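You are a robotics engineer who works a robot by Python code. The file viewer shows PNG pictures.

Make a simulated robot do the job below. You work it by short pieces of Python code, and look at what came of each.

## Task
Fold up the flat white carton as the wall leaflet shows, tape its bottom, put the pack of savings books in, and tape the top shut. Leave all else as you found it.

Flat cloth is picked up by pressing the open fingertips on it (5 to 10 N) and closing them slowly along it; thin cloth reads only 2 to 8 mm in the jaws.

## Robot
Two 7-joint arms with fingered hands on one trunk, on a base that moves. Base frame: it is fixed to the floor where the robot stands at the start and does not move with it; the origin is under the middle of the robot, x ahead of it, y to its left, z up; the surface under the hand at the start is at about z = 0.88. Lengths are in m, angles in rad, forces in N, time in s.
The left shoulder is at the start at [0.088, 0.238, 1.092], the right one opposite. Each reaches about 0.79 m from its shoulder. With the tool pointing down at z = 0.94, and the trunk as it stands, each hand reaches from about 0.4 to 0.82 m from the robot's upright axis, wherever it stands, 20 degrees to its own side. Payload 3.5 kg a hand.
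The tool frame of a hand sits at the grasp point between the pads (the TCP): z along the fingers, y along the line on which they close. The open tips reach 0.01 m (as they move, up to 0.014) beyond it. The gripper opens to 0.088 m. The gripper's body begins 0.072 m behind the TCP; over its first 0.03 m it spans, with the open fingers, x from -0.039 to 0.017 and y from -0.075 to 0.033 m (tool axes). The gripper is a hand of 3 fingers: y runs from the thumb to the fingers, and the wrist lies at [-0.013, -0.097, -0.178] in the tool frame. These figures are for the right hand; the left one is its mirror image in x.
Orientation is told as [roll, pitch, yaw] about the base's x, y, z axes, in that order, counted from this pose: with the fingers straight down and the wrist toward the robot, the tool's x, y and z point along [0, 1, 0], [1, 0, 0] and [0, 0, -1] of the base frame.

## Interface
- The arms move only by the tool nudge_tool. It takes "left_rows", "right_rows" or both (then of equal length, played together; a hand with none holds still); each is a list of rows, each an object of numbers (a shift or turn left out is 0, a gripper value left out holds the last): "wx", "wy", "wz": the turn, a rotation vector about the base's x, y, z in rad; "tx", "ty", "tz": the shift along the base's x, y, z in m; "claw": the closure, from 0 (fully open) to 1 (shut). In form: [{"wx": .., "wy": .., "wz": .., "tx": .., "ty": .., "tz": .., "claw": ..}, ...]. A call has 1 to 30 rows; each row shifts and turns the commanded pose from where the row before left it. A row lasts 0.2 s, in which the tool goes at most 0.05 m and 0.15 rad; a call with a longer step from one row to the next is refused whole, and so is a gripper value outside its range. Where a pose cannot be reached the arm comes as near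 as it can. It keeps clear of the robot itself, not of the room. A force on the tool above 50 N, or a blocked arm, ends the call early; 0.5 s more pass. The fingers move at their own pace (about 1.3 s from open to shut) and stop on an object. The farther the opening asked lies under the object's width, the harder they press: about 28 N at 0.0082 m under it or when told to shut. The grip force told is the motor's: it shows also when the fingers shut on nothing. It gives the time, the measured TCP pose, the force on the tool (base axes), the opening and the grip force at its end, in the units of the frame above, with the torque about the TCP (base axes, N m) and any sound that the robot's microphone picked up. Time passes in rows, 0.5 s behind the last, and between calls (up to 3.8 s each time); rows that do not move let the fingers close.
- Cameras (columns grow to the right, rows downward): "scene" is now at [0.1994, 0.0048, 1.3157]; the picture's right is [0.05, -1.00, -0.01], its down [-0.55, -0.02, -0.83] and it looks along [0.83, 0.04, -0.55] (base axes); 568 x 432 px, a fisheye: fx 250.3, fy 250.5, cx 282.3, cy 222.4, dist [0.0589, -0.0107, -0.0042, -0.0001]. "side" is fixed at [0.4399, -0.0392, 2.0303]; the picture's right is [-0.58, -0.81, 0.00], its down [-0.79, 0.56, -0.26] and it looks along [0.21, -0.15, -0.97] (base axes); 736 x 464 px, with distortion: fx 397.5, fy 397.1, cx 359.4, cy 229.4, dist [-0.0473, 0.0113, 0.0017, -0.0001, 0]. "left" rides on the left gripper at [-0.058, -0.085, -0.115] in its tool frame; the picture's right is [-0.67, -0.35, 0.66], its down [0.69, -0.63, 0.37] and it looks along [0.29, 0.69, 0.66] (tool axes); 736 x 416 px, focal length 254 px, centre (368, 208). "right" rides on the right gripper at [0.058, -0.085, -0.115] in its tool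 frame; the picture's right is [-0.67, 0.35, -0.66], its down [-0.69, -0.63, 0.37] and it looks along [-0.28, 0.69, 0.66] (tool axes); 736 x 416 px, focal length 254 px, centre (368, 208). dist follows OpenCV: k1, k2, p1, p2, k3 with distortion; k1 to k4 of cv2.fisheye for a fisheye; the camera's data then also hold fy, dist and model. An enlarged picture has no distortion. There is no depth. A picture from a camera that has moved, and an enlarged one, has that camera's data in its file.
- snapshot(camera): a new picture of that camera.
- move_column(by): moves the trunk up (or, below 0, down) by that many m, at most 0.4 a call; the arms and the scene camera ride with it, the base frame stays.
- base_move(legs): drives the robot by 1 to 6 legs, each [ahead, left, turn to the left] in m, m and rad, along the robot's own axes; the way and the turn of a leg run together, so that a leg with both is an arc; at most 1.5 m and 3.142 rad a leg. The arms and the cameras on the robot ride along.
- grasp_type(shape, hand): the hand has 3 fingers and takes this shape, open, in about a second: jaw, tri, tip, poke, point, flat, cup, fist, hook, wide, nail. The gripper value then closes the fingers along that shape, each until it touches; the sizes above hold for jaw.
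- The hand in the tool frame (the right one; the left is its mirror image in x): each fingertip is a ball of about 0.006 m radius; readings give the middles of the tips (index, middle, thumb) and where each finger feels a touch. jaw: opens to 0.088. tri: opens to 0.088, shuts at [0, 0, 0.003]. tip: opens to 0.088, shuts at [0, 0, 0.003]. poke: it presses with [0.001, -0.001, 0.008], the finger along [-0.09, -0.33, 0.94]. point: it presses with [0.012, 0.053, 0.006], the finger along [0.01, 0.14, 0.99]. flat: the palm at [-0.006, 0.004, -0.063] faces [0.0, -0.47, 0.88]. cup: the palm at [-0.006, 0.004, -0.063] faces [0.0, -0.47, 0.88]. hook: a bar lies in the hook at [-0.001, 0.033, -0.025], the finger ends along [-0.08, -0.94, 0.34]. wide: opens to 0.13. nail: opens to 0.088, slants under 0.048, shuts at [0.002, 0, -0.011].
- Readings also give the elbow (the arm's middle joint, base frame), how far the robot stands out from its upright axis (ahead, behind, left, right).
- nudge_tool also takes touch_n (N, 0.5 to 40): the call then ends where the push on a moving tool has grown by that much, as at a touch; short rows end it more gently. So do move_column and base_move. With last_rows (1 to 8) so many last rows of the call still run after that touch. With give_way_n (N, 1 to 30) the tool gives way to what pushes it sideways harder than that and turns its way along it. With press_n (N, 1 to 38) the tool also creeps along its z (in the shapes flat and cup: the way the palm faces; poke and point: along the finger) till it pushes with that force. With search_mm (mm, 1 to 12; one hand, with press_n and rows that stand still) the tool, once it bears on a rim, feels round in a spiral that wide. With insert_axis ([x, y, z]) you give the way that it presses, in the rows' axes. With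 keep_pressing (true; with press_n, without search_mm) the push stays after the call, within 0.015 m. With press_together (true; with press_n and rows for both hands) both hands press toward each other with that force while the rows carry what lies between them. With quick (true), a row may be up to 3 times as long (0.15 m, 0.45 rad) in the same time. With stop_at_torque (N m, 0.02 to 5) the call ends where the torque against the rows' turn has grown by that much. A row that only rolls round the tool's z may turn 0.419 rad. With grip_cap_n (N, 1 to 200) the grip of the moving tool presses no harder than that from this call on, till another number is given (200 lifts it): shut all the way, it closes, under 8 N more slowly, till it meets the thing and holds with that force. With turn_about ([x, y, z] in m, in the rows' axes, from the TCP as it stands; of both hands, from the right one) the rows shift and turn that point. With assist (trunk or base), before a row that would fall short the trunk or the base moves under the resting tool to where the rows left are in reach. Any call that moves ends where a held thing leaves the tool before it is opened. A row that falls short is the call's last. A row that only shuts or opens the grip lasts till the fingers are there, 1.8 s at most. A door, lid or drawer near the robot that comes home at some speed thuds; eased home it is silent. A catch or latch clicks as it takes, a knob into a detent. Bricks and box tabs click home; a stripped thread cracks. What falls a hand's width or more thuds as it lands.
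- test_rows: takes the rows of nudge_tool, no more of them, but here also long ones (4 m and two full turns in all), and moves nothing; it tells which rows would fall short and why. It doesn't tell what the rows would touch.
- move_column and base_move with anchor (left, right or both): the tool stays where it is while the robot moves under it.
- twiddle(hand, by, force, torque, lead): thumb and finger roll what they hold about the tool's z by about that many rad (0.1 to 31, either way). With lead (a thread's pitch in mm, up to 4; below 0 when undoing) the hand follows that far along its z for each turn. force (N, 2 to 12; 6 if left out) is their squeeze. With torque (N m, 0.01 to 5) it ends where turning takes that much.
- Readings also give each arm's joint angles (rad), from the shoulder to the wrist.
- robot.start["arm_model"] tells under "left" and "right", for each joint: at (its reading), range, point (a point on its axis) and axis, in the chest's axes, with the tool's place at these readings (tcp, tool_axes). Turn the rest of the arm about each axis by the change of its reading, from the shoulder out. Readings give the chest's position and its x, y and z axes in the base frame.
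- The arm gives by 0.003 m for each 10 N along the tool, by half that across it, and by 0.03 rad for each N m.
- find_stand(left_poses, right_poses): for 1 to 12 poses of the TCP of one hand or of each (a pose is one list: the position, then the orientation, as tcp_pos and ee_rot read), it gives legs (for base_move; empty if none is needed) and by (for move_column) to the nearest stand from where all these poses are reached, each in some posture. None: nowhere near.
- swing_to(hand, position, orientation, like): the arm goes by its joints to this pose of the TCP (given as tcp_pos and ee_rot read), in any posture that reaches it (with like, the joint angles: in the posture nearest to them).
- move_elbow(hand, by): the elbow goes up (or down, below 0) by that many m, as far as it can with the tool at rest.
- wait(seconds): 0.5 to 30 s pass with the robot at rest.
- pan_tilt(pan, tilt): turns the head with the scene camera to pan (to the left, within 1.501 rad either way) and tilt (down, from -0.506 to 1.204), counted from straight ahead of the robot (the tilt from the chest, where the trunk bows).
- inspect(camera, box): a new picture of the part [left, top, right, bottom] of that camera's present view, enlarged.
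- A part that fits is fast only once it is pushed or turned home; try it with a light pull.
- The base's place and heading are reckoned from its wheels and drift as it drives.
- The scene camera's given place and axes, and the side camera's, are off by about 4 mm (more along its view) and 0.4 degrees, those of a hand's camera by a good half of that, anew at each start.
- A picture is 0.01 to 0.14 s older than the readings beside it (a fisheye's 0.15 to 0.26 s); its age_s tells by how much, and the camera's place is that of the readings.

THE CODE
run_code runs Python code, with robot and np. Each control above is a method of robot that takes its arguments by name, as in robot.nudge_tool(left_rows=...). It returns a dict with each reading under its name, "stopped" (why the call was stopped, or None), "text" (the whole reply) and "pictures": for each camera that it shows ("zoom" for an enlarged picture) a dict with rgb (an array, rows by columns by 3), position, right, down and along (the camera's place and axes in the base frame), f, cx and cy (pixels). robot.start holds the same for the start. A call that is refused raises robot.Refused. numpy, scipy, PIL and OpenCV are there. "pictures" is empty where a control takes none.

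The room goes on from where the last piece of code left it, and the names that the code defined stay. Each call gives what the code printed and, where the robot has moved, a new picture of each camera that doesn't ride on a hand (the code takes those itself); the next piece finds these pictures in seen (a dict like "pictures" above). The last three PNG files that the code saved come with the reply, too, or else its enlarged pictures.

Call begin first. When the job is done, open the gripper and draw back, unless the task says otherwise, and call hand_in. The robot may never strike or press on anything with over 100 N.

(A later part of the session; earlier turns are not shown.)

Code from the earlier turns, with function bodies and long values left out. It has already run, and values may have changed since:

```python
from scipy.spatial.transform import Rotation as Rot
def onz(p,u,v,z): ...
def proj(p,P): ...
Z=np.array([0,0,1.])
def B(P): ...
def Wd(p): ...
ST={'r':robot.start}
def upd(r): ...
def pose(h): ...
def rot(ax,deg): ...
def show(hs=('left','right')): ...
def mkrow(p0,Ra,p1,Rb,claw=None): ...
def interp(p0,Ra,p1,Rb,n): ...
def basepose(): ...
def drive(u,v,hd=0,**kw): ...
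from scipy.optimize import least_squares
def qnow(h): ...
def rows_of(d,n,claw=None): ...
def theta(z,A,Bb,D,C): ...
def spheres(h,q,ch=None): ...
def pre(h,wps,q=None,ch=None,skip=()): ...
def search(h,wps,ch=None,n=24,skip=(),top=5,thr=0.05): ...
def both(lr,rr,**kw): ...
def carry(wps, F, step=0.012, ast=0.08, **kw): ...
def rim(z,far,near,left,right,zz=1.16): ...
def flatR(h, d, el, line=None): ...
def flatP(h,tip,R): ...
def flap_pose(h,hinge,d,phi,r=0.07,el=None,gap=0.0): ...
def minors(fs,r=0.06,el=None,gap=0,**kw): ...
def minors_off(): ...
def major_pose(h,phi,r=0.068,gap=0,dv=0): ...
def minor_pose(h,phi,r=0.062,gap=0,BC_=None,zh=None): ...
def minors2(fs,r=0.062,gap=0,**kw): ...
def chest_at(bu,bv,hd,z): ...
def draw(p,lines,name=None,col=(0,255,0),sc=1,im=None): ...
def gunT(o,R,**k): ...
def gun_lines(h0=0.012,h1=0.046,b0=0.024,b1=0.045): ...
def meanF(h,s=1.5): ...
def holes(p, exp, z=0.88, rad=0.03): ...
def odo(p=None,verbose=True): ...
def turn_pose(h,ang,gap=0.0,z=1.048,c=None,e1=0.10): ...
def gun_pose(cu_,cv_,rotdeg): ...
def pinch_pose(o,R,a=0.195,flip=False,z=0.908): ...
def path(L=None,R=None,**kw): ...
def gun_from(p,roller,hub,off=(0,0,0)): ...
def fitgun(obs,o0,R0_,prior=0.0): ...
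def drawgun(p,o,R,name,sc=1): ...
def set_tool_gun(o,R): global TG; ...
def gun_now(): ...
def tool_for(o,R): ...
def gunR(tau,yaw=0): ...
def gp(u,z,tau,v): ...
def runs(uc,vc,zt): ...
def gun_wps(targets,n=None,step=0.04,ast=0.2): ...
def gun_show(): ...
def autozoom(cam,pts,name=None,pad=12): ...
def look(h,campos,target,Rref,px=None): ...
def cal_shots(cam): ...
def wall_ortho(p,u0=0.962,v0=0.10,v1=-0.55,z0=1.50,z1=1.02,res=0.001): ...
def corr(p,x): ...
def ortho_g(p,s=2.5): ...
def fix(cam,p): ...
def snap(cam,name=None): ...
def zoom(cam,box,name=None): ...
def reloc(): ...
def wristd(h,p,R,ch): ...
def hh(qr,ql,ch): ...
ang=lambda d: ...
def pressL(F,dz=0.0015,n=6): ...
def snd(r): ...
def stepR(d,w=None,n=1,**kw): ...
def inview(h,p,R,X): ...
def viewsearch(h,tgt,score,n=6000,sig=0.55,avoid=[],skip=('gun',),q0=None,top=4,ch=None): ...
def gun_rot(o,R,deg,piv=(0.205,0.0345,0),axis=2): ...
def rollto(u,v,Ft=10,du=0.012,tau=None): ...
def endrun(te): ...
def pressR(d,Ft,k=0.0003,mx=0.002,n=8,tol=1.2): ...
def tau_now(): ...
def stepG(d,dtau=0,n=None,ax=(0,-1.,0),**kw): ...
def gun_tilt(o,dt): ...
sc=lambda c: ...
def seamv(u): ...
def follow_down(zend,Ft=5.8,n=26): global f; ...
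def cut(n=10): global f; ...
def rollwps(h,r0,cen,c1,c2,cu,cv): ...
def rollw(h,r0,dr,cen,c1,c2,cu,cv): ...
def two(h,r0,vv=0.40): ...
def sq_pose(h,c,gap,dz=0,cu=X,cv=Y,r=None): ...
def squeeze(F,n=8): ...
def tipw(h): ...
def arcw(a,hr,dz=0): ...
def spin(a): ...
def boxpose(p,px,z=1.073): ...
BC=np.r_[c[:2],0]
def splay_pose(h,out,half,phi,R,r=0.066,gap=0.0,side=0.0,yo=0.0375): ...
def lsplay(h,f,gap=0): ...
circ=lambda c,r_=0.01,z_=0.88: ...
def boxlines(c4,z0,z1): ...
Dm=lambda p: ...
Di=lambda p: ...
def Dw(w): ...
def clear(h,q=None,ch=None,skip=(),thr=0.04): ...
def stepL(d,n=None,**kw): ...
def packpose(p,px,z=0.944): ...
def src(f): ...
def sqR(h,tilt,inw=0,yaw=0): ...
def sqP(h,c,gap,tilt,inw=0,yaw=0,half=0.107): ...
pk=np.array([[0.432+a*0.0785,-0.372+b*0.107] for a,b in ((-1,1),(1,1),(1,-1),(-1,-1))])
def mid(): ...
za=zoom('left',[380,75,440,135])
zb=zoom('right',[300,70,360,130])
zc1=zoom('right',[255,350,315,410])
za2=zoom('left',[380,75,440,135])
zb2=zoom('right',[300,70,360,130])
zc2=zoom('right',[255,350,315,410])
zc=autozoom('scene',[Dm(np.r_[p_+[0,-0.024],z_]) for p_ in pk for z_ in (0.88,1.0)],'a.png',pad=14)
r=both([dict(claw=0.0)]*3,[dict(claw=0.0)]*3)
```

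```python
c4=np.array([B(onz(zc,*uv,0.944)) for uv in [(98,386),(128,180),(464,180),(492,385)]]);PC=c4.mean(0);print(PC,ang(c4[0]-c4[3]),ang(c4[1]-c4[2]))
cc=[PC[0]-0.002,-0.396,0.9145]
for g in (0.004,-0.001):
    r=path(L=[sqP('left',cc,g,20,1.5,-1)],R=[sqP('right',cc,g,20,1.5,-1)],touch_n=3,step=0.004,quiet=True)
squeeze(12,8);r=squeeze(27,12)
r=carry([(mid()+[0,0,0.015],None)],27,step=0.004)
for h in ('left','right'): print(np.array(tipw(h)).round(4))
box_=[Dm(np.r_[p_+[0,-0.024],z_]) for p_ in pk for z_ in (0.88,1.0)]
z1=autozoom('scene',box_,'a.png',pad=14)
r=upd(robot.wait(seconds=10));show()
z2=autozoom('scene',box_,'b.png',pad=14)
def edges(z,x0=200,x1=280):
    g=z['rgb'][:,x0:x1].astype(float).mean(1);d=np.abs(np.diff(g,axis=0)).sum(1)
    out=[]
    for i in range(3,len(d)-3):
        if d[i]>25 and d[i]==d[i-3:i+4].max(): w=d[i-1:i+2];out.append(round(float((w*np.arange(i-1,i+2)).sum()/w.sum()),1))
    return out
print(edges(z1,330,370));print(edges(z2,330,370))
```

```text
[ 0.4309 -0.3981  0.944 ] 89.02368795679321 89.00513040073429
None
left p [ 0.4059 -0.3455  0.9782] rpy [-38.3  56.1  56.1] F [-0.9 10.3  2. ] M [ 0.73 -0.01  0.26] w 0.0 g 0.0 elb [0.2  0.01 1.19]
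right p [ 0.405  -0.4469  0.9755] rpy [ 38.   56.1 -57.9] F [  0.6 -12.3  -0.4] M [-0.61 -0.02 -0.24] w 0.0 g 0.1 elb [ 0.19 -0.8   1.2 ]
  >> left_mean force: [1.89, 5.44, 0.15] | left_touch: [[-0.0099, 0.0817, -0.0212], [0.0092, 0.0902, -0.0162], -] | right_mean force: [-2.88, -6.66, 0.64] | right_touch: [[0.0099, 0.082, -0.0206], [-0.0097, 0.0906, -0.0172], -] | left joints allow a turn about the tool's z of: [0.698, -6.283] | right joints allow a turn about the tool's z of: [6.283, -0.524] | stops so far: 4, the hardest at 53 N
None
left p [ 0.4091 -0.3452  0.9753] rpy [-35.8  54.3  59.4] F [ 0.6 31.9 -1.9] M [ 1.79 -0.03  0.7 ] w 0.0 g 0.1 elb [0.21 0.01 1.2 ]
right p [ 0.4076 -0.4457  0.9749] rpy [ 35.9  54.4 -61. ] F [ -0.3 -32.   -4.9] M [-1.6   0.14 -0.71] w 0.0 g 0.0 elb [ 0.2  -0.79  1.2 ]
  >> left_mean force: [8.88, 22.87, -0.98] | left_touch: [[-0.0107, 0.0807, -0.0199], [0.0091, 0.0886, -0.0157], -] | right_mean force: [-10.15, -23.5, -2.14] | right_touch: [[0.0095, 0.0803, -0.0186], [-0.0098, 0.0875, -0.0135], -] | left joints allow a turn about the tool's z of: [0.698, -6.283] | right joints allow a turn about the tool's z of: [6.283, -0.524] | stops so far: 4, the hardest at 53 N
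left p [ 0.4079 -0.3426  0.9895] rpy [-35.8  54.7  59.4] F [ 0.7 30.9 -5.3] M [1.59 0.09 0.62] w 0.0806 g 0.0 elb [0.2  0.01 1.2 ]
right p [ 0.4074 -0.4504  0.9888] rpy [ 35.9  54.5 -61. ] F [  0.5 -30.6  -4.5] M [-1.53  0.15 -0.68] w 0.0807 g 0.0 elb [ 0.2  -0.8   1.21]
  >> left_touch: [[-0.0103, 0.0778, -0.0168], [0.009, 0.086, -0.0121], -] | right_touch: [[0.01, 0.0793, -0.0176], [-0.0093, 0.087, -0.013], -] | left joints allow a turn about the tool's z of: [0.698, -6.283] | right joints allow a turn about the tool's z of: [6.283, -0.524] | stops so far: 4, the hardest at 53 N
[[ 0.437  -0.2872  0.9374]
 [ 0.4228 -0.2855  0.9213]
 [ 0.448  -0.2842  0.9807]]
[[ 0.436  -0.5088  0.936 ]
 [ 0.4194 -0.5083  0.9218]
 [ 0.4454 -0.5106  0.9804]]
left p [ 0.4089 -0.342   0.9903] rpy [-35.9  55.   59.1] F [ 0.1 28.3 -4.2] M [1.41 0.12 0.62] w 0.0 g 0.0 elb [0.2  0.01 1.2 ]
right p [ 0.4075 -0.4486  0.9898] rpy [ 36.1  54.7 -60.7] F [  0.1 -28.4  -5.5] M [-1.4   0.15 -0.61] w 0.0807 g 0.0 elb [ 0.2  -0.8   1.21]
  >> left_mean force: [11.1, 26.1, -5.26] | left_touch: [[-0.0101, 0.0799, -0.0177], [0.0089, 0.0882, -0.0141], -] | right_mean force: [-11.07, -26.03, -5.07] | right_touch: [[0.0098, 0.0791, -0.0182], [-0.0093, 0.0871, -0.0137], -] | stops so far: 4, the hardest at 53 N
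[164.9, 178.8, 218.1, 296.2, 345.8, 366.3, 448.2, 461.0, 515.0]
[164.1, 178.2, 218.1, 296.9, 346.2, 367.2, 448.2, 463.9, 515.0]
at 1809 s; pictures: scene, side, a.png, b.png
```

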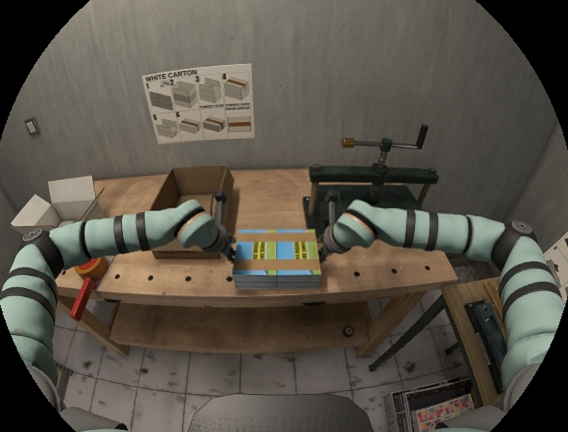

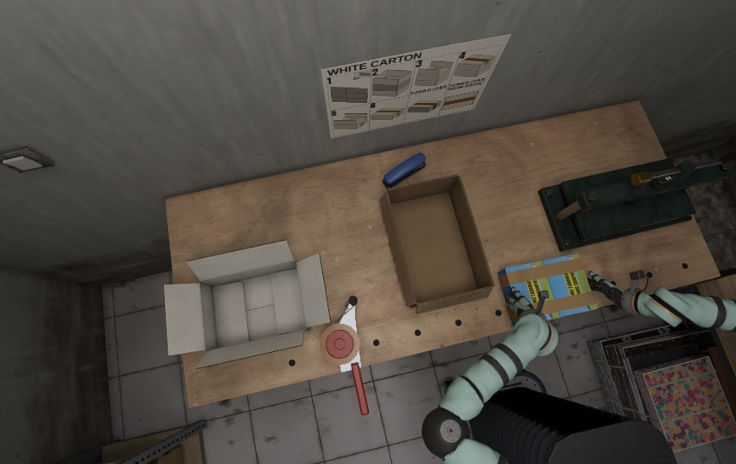

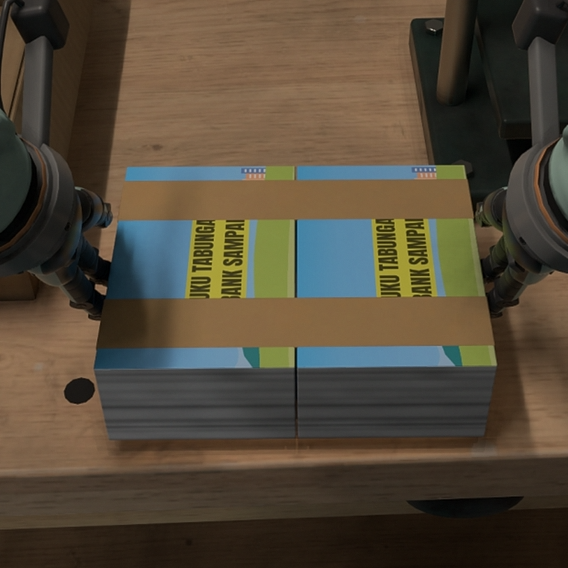

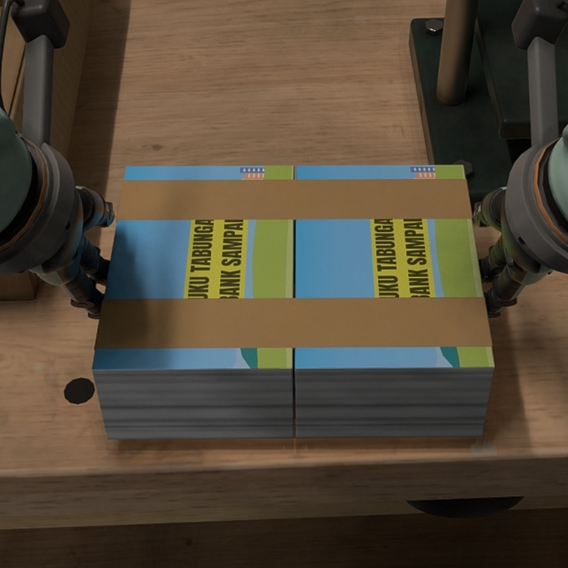

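```python
PK0=dict(mid=mid().copy(),c=np.array([0.431,-0.397,0.895]))
r=carry([(mid()+[0,0,0.21],None)],27,step=0.012)
for h in ('left','right'): print(np.array(tipw(h)).round(4),qnow(h).round(2))
print(ST['r']['text'])
pl=snap('left','b.png');pr=snap('right','c.png')
```

```text
left p [ 0.4071 -0.3434  1.2011] rpy [-36.3  55.2  58.7] F [ 1.4 27.  -5.1] M [1.39 0.1  0.62] w 0.0 g 0.0 elb [0.2  0.02 1.32]
right p [ 0.4056 -0.4492  1.2002] rpy [ 36.2  55.1 -60.4] F [ -0.6 -27.7  -5.6] M [-1.35  0.13 -0.63] w 0.0001 g 0.0 elb [ 0.19 -0.8   1.33]
  >> left_touch: [[-0.0099, 0.079, -0.0185], [0.0089, 0.0869, -0.0136], -] | right_touch: [[0.0097, 0.0799, -0.0195], [-0.0083, 0.0875, -0.0135], -] | left joints allow a turn about the tool's z of: [4.887, -6.283] | right joints allow a turn about the tool's z of: [6.283, -4.887] | stops so far: 4, the hardest at 53 N
[[ 0.4376 -0.2863  1.1479]
 [ 0.422  -0.2861  1.1319]
 [ 0.4474 -0.2853  1.1917]] [ 1.57  1.08 -1.12  1.88 -1.89  1.4  -0.85]
[[ 0.4339 -0.5082  1.1471]
 [ 0.4206 -0.5088  1.1307]
 [ 0.444  -0.509   1.1912]] [ 1.63  1.04 -1.19  1.86 -1.87  1.36 -0.82]
t: 1812.7
left_tcp_pos: [0.2455, -0.4726, 1.2011]
left_ee_rot: [-0.634, 0.964, 0.633]
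left_force: [11.6, 24.4, -5.1]
left_moment: [1.32, -0.44, 0.62]
left_width: 0.0
left_grip_force: 0.0
left_shape: flat
left_fingertips: [[-0.0106, 0.0806, -0.0205], [0.0095, 0.0892, -0.0158], [-0.0346, 0.048, -0.0399]]
left_touch: [[-0.0099, 0.079, -0.0185], [0.0089, 0.0869, -0.0136], -]
left_joint angles: [1.566, 1.079, -1.122, 1.876, -1.89, 1.401, -0.853]
left_elbow: [0.1893, -0.0599, 1.3181]
right_tcp_pos: [0.2038, -0.5699, 1.2002]
right_ee_rot: [0.632, 0.961, -1.445]
right_force: [-11.1, -25.4, -5.6]
right_moment: [-1.2, 0.63, -0.63]
right_width: 0.0001
right_grip_force: 0.0
right_shape: flat
right_fingertips: [[0.01, 0.0809, -0.0213], [-0.0081, 0.0909, -0.0167], [0.0344, 0.048, -0.0405]]
right_touch: [[0.0097, 0.0799, -0.0195], [-0.0083, 0.0875, -0.0135], -]
right_joint angles: [1.628, 1.045, -1.192, 1.861, -1.866, 1.356, -0.815]
right_elbow: [-0.1309, -0.8159, 1.3293]
left joints allow a turn about the tool's z of: [4.887, -6.283]
right joints allow a turn about the tool's z of: [6.283, -4.887]
trunk travel left (down, up): [-0.319, 0.135]
robot x, y, heading: [-0.2341, -0.328, -0.409]
stands out: [0.547, 0.255, 0.478, 0.464]
chest position: [-0.2442, -0.326, 1.244]
chest axes: [[0.9153, -0.3991, -0.0541], [0.3997, 0.9166, 0.0], [0.0496, -0.0216, 0.9985]]
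head pan, tilt: [-0.002, 0.7]
stops so far: 4, the hardest at 53 N
at 1813 s; pictures: scene, side, b.png, c.png
```

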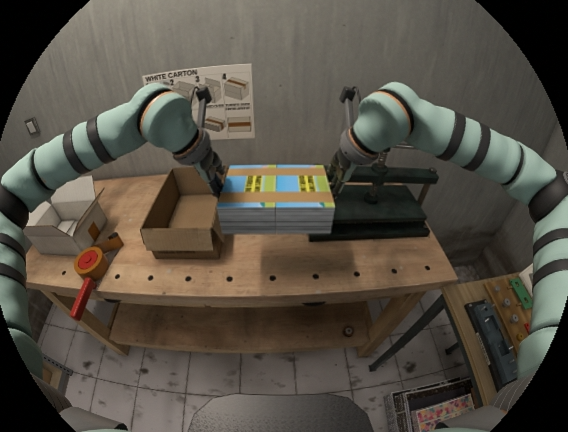

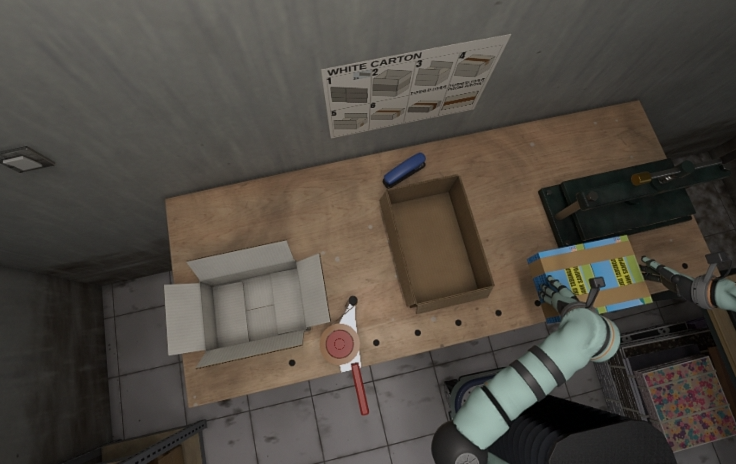

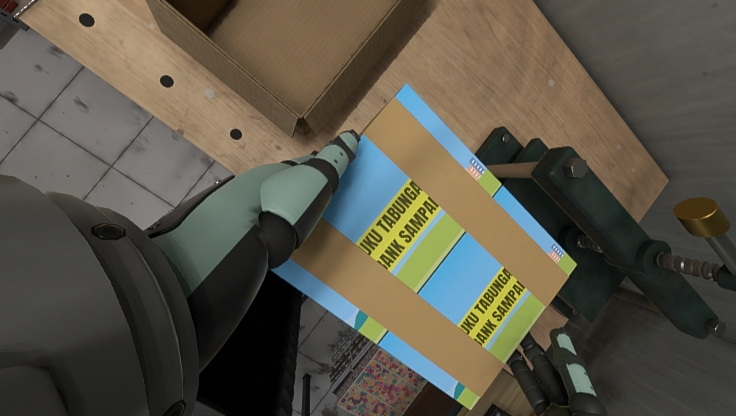

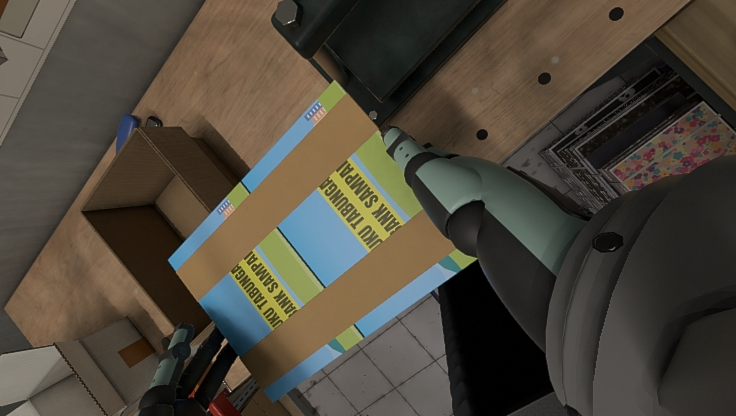

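```python
hd=basepose()[2]
r=drive(-0.07,0.19,hd);show()
if not r['stopped']:
    r=drive(-0.02,0.398,hd);show()
print(ST['r']['t'])
reloc()
cb=[Dm(np.r_[BC[:2]+[a*0.09,b*0.128],z_]) for a in (-1,1) for b in (-1,1) for z_ in (0.88,1.17)]
zc=autozoom('scene',cb,'a.png',pad=14)
pl=snap('left','b.png');pr=snap('right','c.png')
```

```text
base [-0.0761  0.1842 -0.021 ] None
left p [0.4252 0.2344 1.2015] rpy [-36.2  55.2  58.8] F [ 0.1 27.9 -4.4] M [1.4  0.11 0.61] w 0.0805 g 0.1 elb [0.21 0.6  1.32]
right p [0.422  0.1292 1.2005] rpy [ 36.3  54.9 -60.4] F [ -0.2 -28.1  -5.3] M [-1.35  0.11 -0.64] w 0.0806 g 0.1 elb [ 0.21 -0.22  1.33]
  >> left_touch: [[-0.0104, 0.079, -0.0175], [0.0091, 0.0884, -0.0137], -] | right_touch: [[0.0094, 0.0792, -0.0181], [-0.0089, 0.0876, -0.0141], -] | stops so far: 4, the hardest at 53 N
base [-0.0181  0.3909 -0.016 ] None
left p [0.4816 0.4435 1.2025] rpy [-36.2  55.1  58.7] F [-0.1 26.6 -5. ] M [1.39 0.12 0.64] w 0.0805 g 0.0 elb [0.27 0.8  1.32]
right p [0.4796 0.338  1.2008] rpy [ 36.2  55.  -60.5] F [ -0.8 -28.   -5.6] M [-1.4   0.15 -0.57] w 0.0806 g 0.0 elb [ 0.26 -0.02  1.33]
  >> left_touch: [[-0.0102, 0.078, -0.0183], [0.0092, 0.0884, -0.0143], -] | right_touch: [[0.0101, 0.0785, -0.0177], [-0.0094, 0.0869, -0.014], -] | stops so far: 4, the hardest at 53 N
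1840.8
reloc [0, 2, 3, 4] shift at work place [-0.007 -0.   ] deg 0.13 max res 0.4 mm
at 1841 s; pictures: scene, side, a.png, b.png, c.png
```

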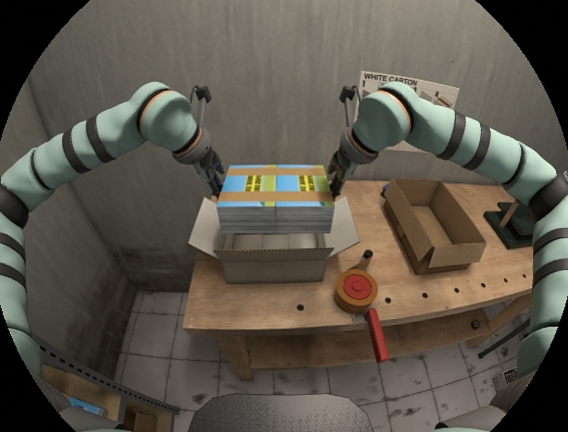

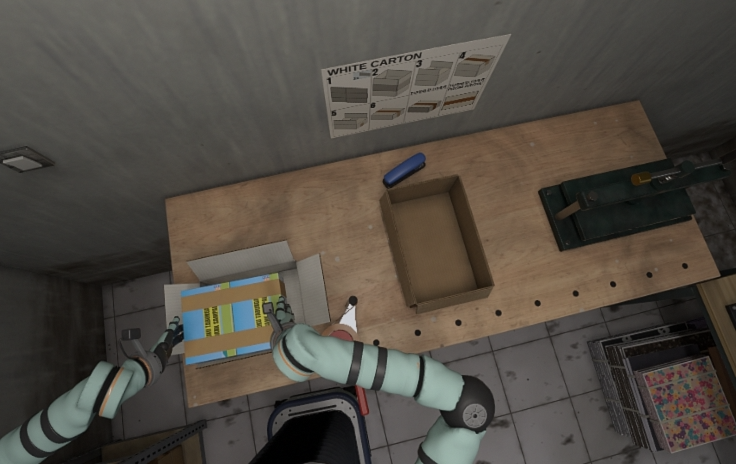

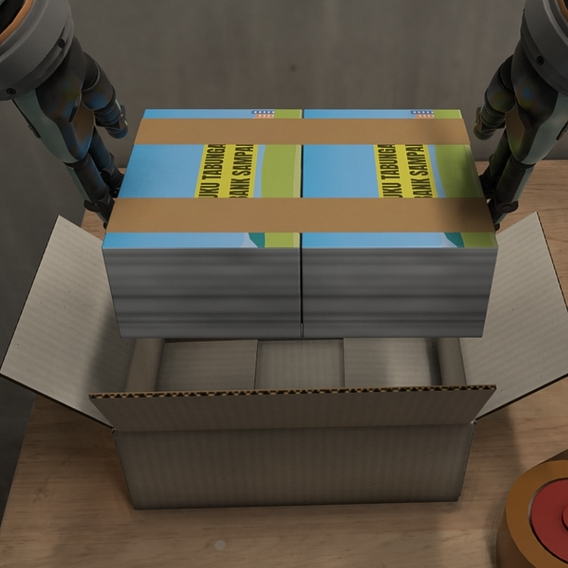

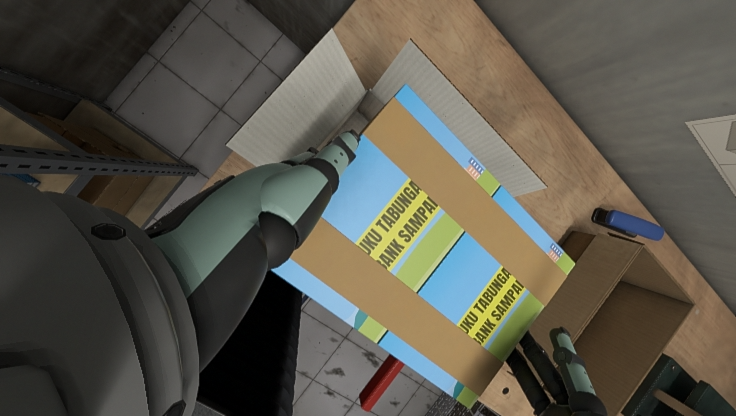

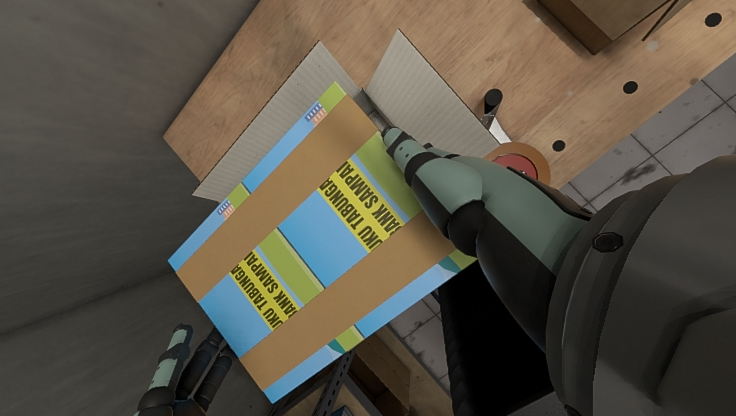

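```python
PL,PW,PH=0.214,0.156,0.063
loc={'NLt':[-PW/2,PL/2,PH/2],'FLt':[PW/2,PL/2,PH/2],'FRt':[PW/2,-PL/2,PH/2],'NRt':[-PW/2,-PL/2,PH/2],'NLb':[-PW/2,PL/2,-PH/2],'NRb':[-PW/2,-PL/2,-PH/2]}
def fitpack(obs,x0):
    def f(x):
        R=Rot.from_rotvec(x[3:]).as_matrix()
        return np.concatenate([(proj(p,np.array([Wd(x[:3]+R@loc[k])]))[0]-uv)*(700/p['f']) for p,k,uv in obs])
    q=least_squares(f,np.r_[x0,0,0,0]);print('pack',q.x[:3].round(4),'rot',np.degrees(q.x[3:]).round(1),'res',q.fun.round(1));return q.x
obs=[(zc,'NLt',(103,248)),(zc,'FLt',(146,109)),(zc,'FRt',(462,109)),(zc,'NRt',(497,248)),(zc,'NLb',(119,337)),(zc,'NRb',(483,337))]
xp=fitpack(obs,[0.5,0.39,1.14])
obs+=[(pl,'FLt',(405,84)),(pl,'FRt',(576,262)),(pl,'NRt',(471,409)),(pr,'FRt',(336,81)),(pr,'FLt',(167,262)),(pr,'NLt',(273,404))]
xp=fitpack(obs,[0.5,0.39,1.14])
print('tips mid',np.mean([tipw(h)[k] for h in ('left','right') for k in (0,1)],axis=0))
print('carton expected',Dm(BC))
for p_,uv,z_ in ((zc,(135,508),0.881),(zc,(459,500),0.881),(zc,(113,430),0.982),(zc,(474,422),0.982),(pl,(368,90),0.982),(pr,(362,91),0.982)): print(B(onz(p_,*uv,z_)).round(4))
```

```text
pack [0.5008 0.3882 1.1383] rot [-0.3  2.5 -1.4] res [-1.9  1.3  0.6  0.5 -0.8  0.7  1.4  1.4  0.4 -2.   0.3 -2. ]
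pack [0.5033 0.3882 1.138 ] rot [-0.4  1.8 -0.7] res [ 0.1  2.  -0.6 -0.7 -2.5 -2.3  1.5 -0.6  2.4 -2.3  0.5 -5.1  1.9  3.1 -2.6  3.2 -3.3 -2.  -4.4 -0.6  1.4 -2.6 -0.5  3.1]
tips mid [0.5025 0.3901 1.1409]
carton expected [0.5443 0.3957 0.    ]
[0.4522 0.5252 0.881 ]
[0.4542 0.2635 0.881 ]
[0.4527 0.5262 0.982 ]
[0.4549 0.265  0.982 ]
[0.6347 0.5209 0.982 ]
[0.638  0.2624 0.982 ]
at 1841 s; pictures: none, as the robot has not moved
```

```python
CC=np.array([0.5452,0.394,0]);pc=np.array([0.5025,0.389,1.138]);m=mid()
Rc=rot(Z,1.4)@rot([0,1,0],-1.8)
def mid_for(pc_new): return np.array(pc_new)+Rc@(m-pc)
r=carry([(mid_for([CC[0],CC[1],1.135]),Rc),(mid_for([CC[0],CC[1],1.03]),Rc)],27,step=0.01)
print('tips mid',np.mean([tipw(h)[k] for h in ('left','right') for k in (0,1)],axis=0))
zc=autozoom('scene',cb,'a.png',pad=14)
pl=snap('left','b.png');pr=snap('right','c.png')
```

```text
left p [0.5206 0.4478 1.0936] rpy [-38.4  54.3  57.8] F [-0.5 26.5 -5.5] M [1.25 0.17 0.64] w 0.0 g 0.0 elb [0.28 0.8  1.26]
right p [0.5221 0.3423 1.0939] rpy [ 38.8  54.  -57.1] F [  1.3 -25.9  -4.4] M [-1.26  0.14 -0.6 ] w 0.0 g 0.0 elb [ 0.28 -0.    1.27]
  >> left_touch: [[-0.0085, 0.0795, -0.0184], [0.0085, 0.0884, -0.0146], -] | right_touch: [[0.01, 0.0796, -0.0185], [-0.009, 0.0864, -0.0138], -] | left joints allow a turn about the tool's z of: [4.712, -6.283] | right joints allow a turn about the tool's z of: [6.283, -4.712] | stops so far: 4, the hardest at 53 N
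tips mid [0.5451 0.3948 1.0337]
at 1845 s; pictures: scene, side, a.png, b.png, c.png
```

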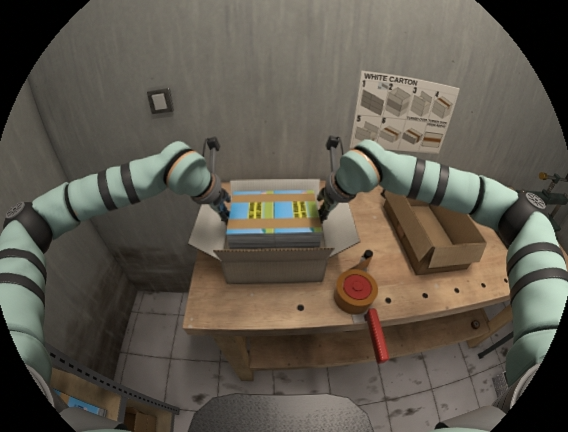

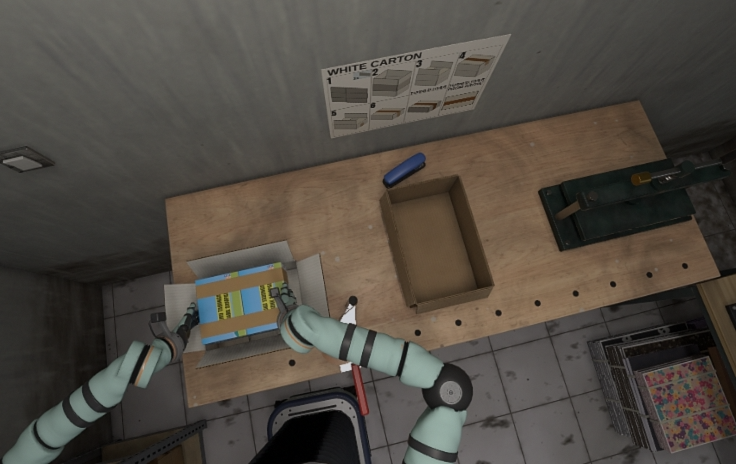

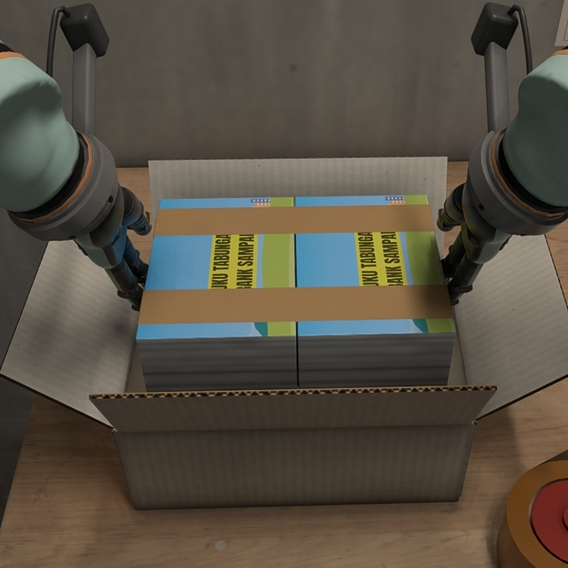

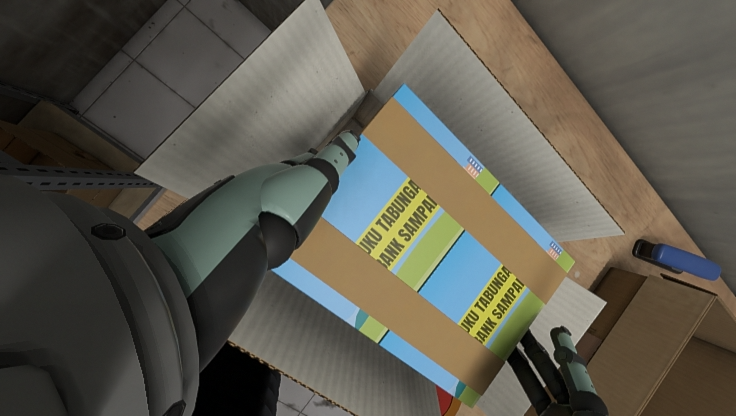

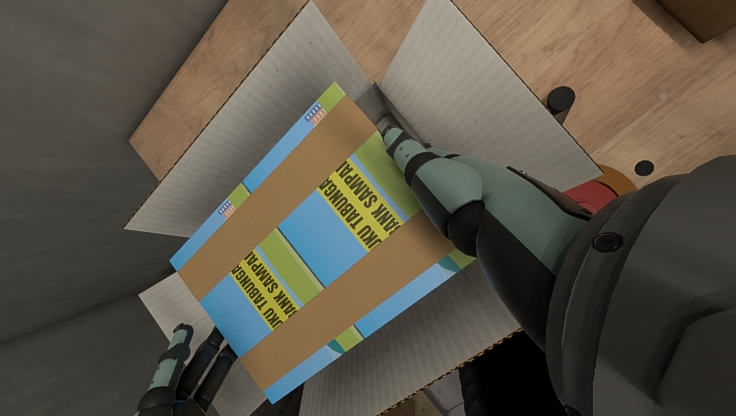

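```python
def tipmid(): return np.mean([tipw(h)[k] for h in ('left','right') for k in (0,1)],axis=0)
def Fs(): return [B(ST['r'][h+'_force']) for h in ('left','right')]
import io,contextlib
def quiet(f,*a,**k):
    with contextlib.redirect_stdout(io.StringIO()): return f(*a,**k)
for k in range(5):
    tm=tipmid()
    r=quiet(carry,[(mid()+[0.5455-tm[0],0.394-tm[1],-0.016],None)],27,step=0.004)
    a,b=Fs();print(tipmid().round(4),a.round(1),b.round(1),(a+b).round(1),r['stopped'])
    if (a+b)[2]>-6.5 or r['stopped']: break
show()
zc=autozoom('scene',cb,'a.png',pad=14)
pl=snap('left','b.png');pr=snap('right','c.png')
```

```text
[0.5465 0.3942 1.0179] [ 0.6 26.7 -4.8] [  0.1 -25.6  -4.9] [ 0.6  1.1 -9.7] None
[0.5439 0.3927 1.001 ] [ 0.4 27.5 -5.7] [ -0.  -26.7  -5.5] [  0.4   0.8 -11.2] None
[0.5476 0.3956 0.9839] [ 0.2 27.3 -5.7] [ -0.5 -26.7  -5.2] [ -0.3   0.6 -10.9] None
[0.5444 0.3929 0.9687] [-0.6 26.9 -3.7] [  0.  -26.6  -5. ] [-0.6  0.3 -8.7] None
[0.5459 0.3946 0.9525] [ 0.8 26.2 -5.1] [  0.5 -26.8  -5.2] [  1.3  -0.7 -10.3] None
left p [0.5218 0.4475 1.0128] rpy [-38.4  54.2  58.1] F [ 0.8 26.2 -5.1] M [1.34 0.18 0.64] w 0.0808 g 0.1 elb [0.28 0.79 1.21]
right p [0.5224 0.3418 1.0124] rpy [ 38.8  54.  -57.2] F [  0.5 -26.8  -5.2] M [-1.33  0.12 -0.63] w 0.0 g 0.0 elb [0.28 0.   1.22]
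  >> left_touch: [[-0.0108, 0.0788, -0.0186], [0.0085, 0.0877, -0.0133], -] | right_touch: [[0.0096, 0.0797, -0.0175], [-0.0091, 0.0864, -0.0144], -] | left joints allow a turn about the tool's z of: [4.538, -6.283] | right joints allow a turn about the tool's z of: [2.618, -4.189] | stops so far: 4, the hardest at 53 N
at 1852 s; pictures: scene, side, a.png, b.png, c.png
```

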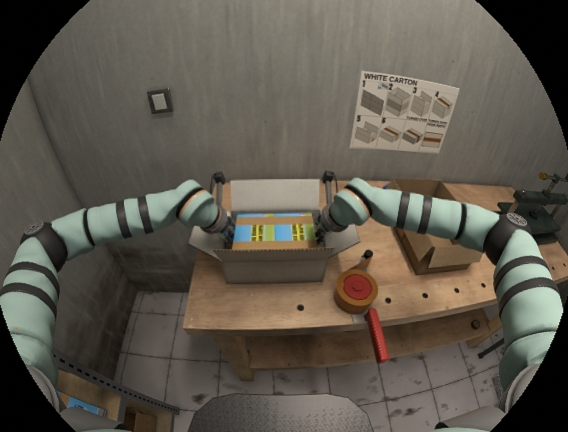

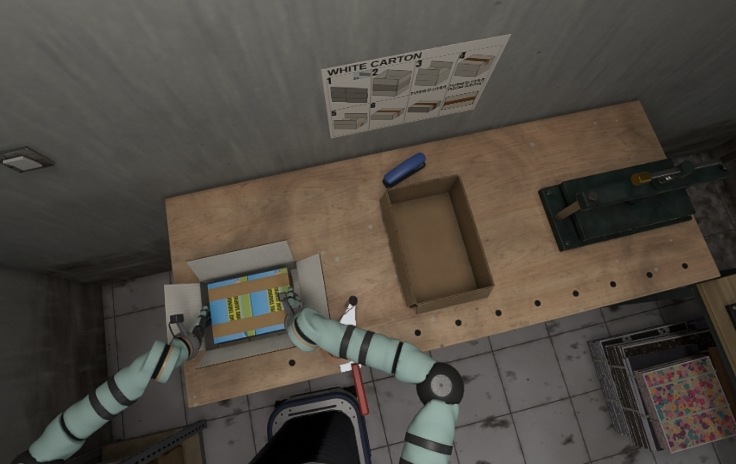

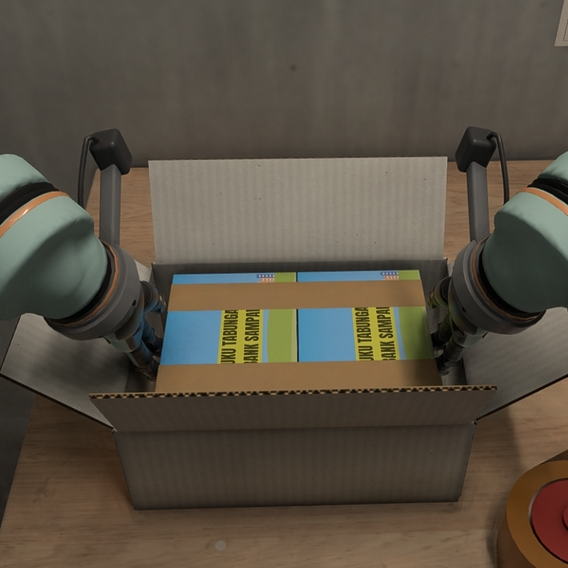

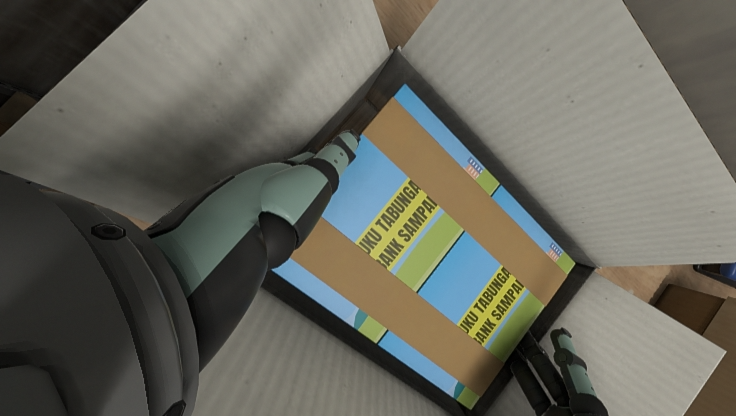

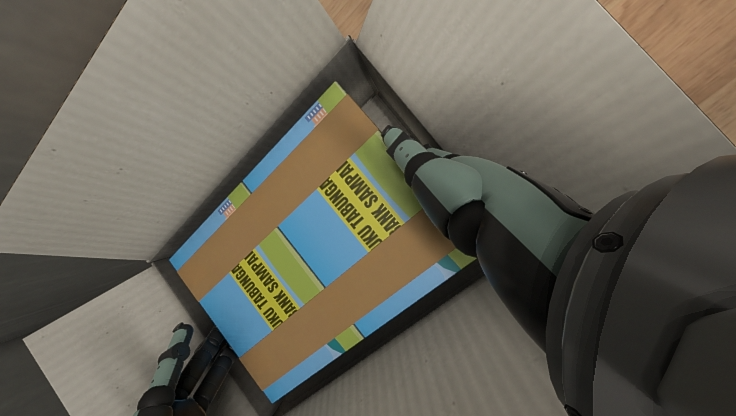

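```python
for k in range(8):
    tm=tipmid();dz=-0.008 if tm[2]>0.935 else -0.004
    r=quiet(carry,[(mid()+[0.5*(0.5455-tm[0]),0.5*(0.394-tm[1]),dz],None)],27,step=0.002)
    a,b=Fs();print(tipmid().round(4),a.round(1),b.round(1),(a+b).round(1),r['stopped'])
    if (a+b)[2]>-2.5 or r['stopped']: break
show()
zc=autozoom('scene',cb,'a.png',pad=14)
pl=snap('left','b.png');pr=snap('right','c.png')
```

```text
[0.5458 0.3948 0.9448] [-0.2 27.3 -5.7] [ -0.1 -26.4  -4.6] [ -0.3   0.8 -10.3] None
[0.5442 0.3938 0.9352] [-0.2 27.9 -4.3] [ -0.3 -26.8  -4.5] [-0.5  1.1 -8.8] None
[0.5451 0.3943 0.929 ] [-1.4 26.5 -4.2] [ -0.3 -26.6  -4.5] [-1.7 -0.1 -8.7] None
[0.5452 0.3943 0.9255] [-0.2 26.6 -3.9] [ -0.3 -26.2  -4.8] [-0.5  0.4 -8.7] None
[0.5459 0.3939 0.923 ] [-0.9 27.5  1.4] [  1.2 -27.   -0.6] [0.3 0.6 0.8] None
left p [0.521  0.4464 0.9829] rpy [-38.5  53.7  58. ] F [-0.9 27.5  1.4] M [1.64 0.08 0.73] w 0.0806 g 0.0 elb [0.28 0.79 1.2 ]
right p [0.5216 0.3416 0.9816] rpy [ 38.7  53.3 -57.3] F [  1.2 -27.   -0.6] M [-1.58  0.02 -0.7 ] w 0.0808 g 0.1 elb [0.28 0.01 1.21]
  >> left_touch: [[-0.0097, 0.0786, -0.0178], [0.0081, 0.0872, -0.0131], -] | right_touch: [[0.0094, 0.0793, -0.0181], [-0.0077, 0.0871, -0.0124], -] | left joints allow a turn about the tool's z of: [0.698, -6.283] | right joints allow a turn about the tool's z of: [1.745, -0.698] | stops so far: 4, the hardest at 53 N
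at 1859 s; pictures: scene, side, a.png, b.png, c.png
```

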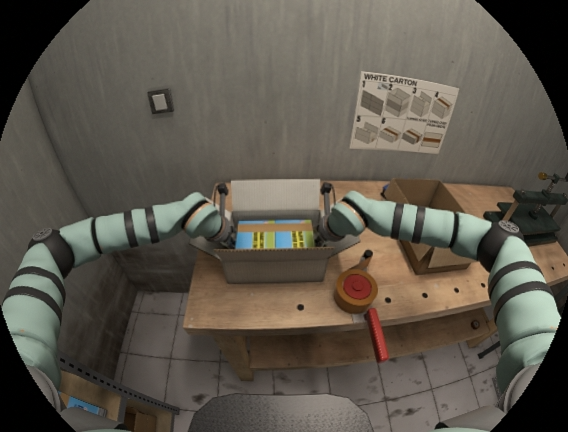

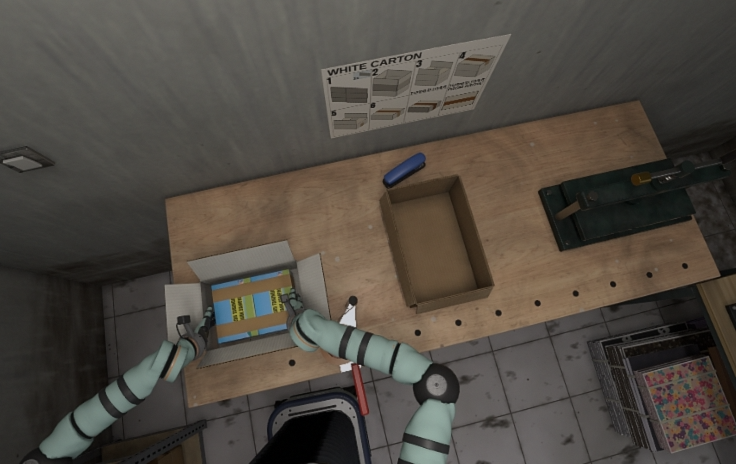

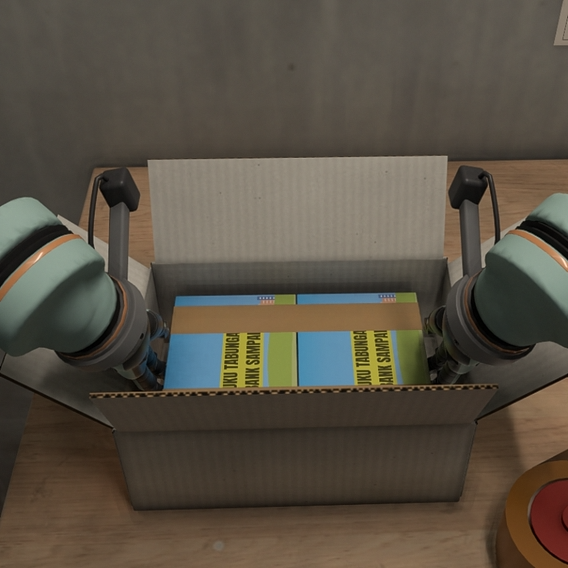

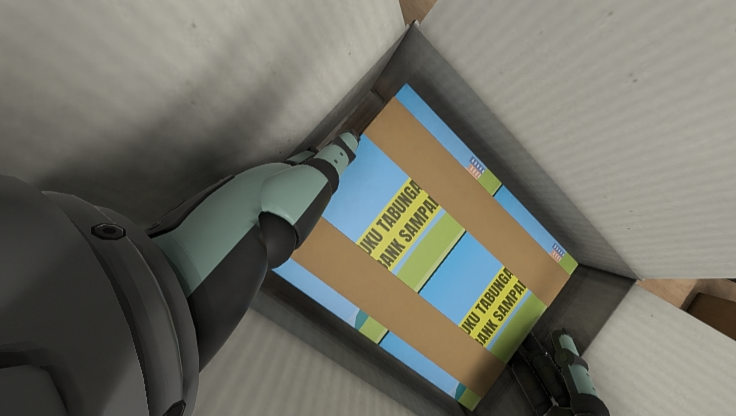

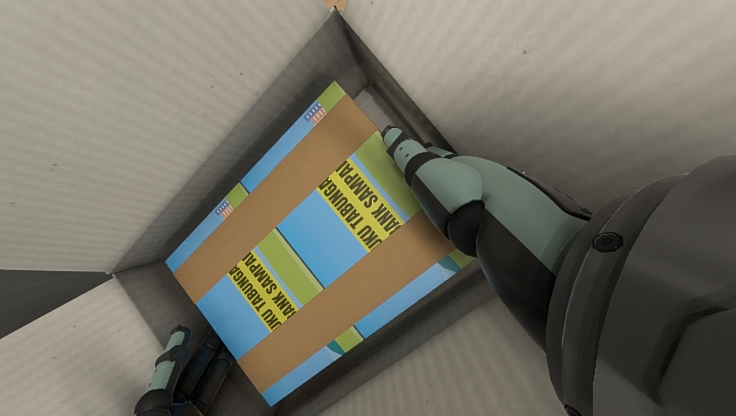

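```python
for F in (15,7,3,1):
    r=quiet(squeeze,F,15);a,b=Fs();print(F,pose('left')[0],pose('right')[0],a.round(1),b.round(1),r['stopped'])
r=upd(robot.wait(seconds=1.5));show()
print(tipw('left'),tipw('right'))
```

```text
15 [0.521  0.4463 0.983 ] [0.5218 0.3412 0.9821] [-0.  14.3  1.9] [ -1.  -14.4   1. ] None
7 [0.5204 0.4473 0.9844] [0.5217 0.3408 0.984 ] [0.4 8.2 3.3] [ 0.  -7.4 -0.1] None
3 [0.5203 0.4471 0.9844] [0.5214 0.3408 0.984 ] [0.7 3.9 1.8] [ 1.2 -5.2  0.3] None
1 [0.5199 0.4472 0.9844] [0.5212 0.3407 0.9841] [1.7 3.4 1.5] [ 0.2 -1.5  3.2] None
left p [0.5199 0.4472 0.9844] rpy [-39.4  53.7  56.9] F [1.2 1.7 2.2] M [ 1.57 -0.07  0.72] w 0.0806 g 0.0 elb [0.28 0.79 1.19]
right p [0.5214 0.3408 0.9839] rpy [ 39.5  53.4 -56.2] F [ 0.6 -0.2  1.6] M [-1.55  0.02 -0.85] w 0.0803 g 0.1 elb [0.28 0.   1.21]
  >> left_mean force: [2.46, 1.33, 1.9] | left_touch: [[-0.0098, 0.0787, -0.0183], [0.0089, 0.0398, -0.0662], -] | right_mean force: [0.17, -1.38, 1.59] | right_touch: [[0.0104, 0.0786, -0.0178], [-0.0089, 0.0393, -0.067], -] | stops so far: 4, the hardest at 53 N
[array([0.5514, 0.5053, 0.9327]), array([0.5369, 0.5055, 0.9173]), array([0.5598, 0.5059, 0.9769])] [array([0.5539, 0.2825, 0.9327]), array([0.5392, 0.2829, 0.9172]), array([0.5617, 0.282 , 0.977 ])]
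at 1874 s; pictures: scene, side
```

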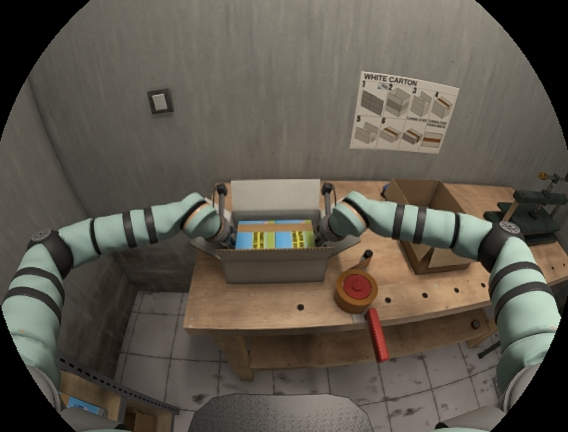

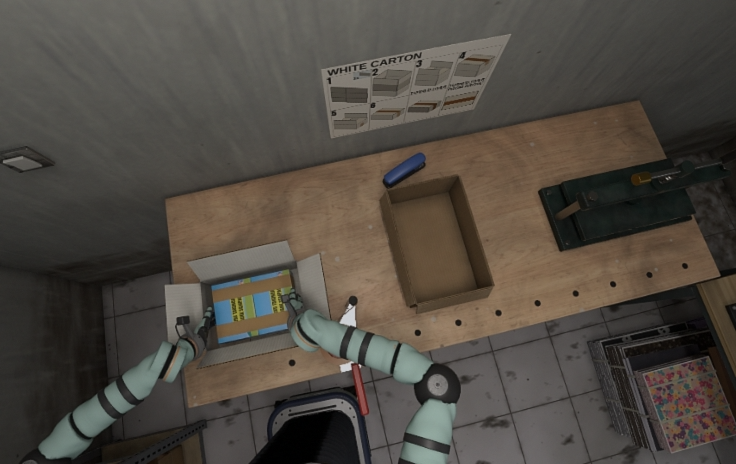

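```python
def pivrows(h,piv,Rd,n=3,d=(0,0,0)):
    p,R=pose(h);p1=np.array(piv)+Rd@(p-piv)+d;R1=Rd@R;cur=(p,R);rows=[]
    for t in interp(p,R,p1,R1,n): rows.append(mkrow(*cur,*t));cur=t
    return rows
for k in range(5):
    rl=pivrows('left',np.array([0.54,0.512,0.96]),rot([1,0,0],1.3));rr=pivrows('right',np.array([0.54,0.276,0.96]),rot([1,0,0],-1.3))
    r=quiet(both,rl+[{}]*3,rr+[{}]*3)
    a,b=Fs();Ml,Mr=B(r['left_moment']),B(r['right_moment']);print(a.round(1),b.round(1),Ml.round(2),Mr.round(2),r.get('left_touch'),r.get('right_touch'),r['stopped'])
    if abs(Ml[0])<0.15 and abs(Mr[0])<0.15: break
r=upd(robot.wait(seconds=1.5));show()
print(tipw('left'),tipw('right'))
```

```text
[2.5 2.6 1.6] [-0.1 -1.3  0.7] [ 1.45 -0.02  0.72] [-1.39 -0.06 -0.86] [[-0.01, 0.079, -0.018], [0.0088, 0.0406, -0.0659], None] [[0.0101, 0.0792, -0.0179], [-0.0089, 0.0393, -0.068], None] None
[0.9 4.6 3.2] [ 0.1 -3.9  3.1] [ 1.06 -0.05  0.52] [-1.23 -0.02 -0.72] [[-0.0099, 0.0793, -0.0171], [0.009, 0.0394, -0.066], None] [[0.0098, 0.078, -0.0172], [-0.009, 0.0393, -0.0672], None] None
[2.5 6.5 4.8] [ 0.5 -5.6  2.6] [ 0.9  -0.15  0.2 ] [-0.91 -0.1  -0.48] [[-0.0103, 0.0786, -0.0173], [0.0085, 0.0395, -0.066], None] [[0.0102, 0.078, -0.0165], [-0.0092, 0.0389, -0.0682], None] None
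[ 1.6 10.   2. ] [ 0.4 -9.4  3.9] [ 0.71 -0.16  0.21] [-0.62 -0.08 -0.29] [[-0.0099, 0.0782, -0.0158], [0.0086, 0.072, -0.0179], None] [[0.0098, 0.0784, -0.0175], [-0.0089, 0.086, -0.0122], None] None
[0.6 3.9 2.3] [-0.1 -5.6  3.1] [ 0.39 -0.09  0.15] [-0.4  -0.11 -0.23] [[-0.0095, 0.0788, -0.0183], [0.0092, 0.0661, -0.0526], None] [[0.0102, 0.0777, -0.0165], [-0.0106, 0.0664, -0.0515], None] None
left p [0.5177 0.4463 0.9763] rpy [-35.4  49.7  59.4] F [0.8 7.9 2.2] M [ 0.45 -0.09  0.21] w 0.0 g 0.0 elb [0.29 0.78 1.2 ]
right p [0.5201 0.3425 0.9761] rpy [ 35.7  50.  -58. ] F [ 0.2 -6.8  1. ] M [-0.39 -0.02 -0.21] w 0.0803 g 0.1 elb [0.29 0.02 1.21]
  >> left_mean force: [3.13, 6.13, 2.0] | left_touch: [[-0.0084, 0.0664, -0.0234], [0.0094, 0.054, -0.0564], -] | right_mean force: [-2.16, -5.43, 2.0] | right_touch: [[0.0095, 0.0793, -0.0179], -, -] | stops so far: 4, the hardest at 53 N
[array([0.5495, 0.5069, 0.9288]), array([0.5363, 0.5095, 0.9139]), array([0.5583, 0.5049, 0.9737])] [array([0.5542, 0.2813, 0.9285]), array([0.5394, 0.2791, 0.9123]), array([0.5616, 0.2841, 0.9733])]
at 1884 s; pictures: scene, side
```

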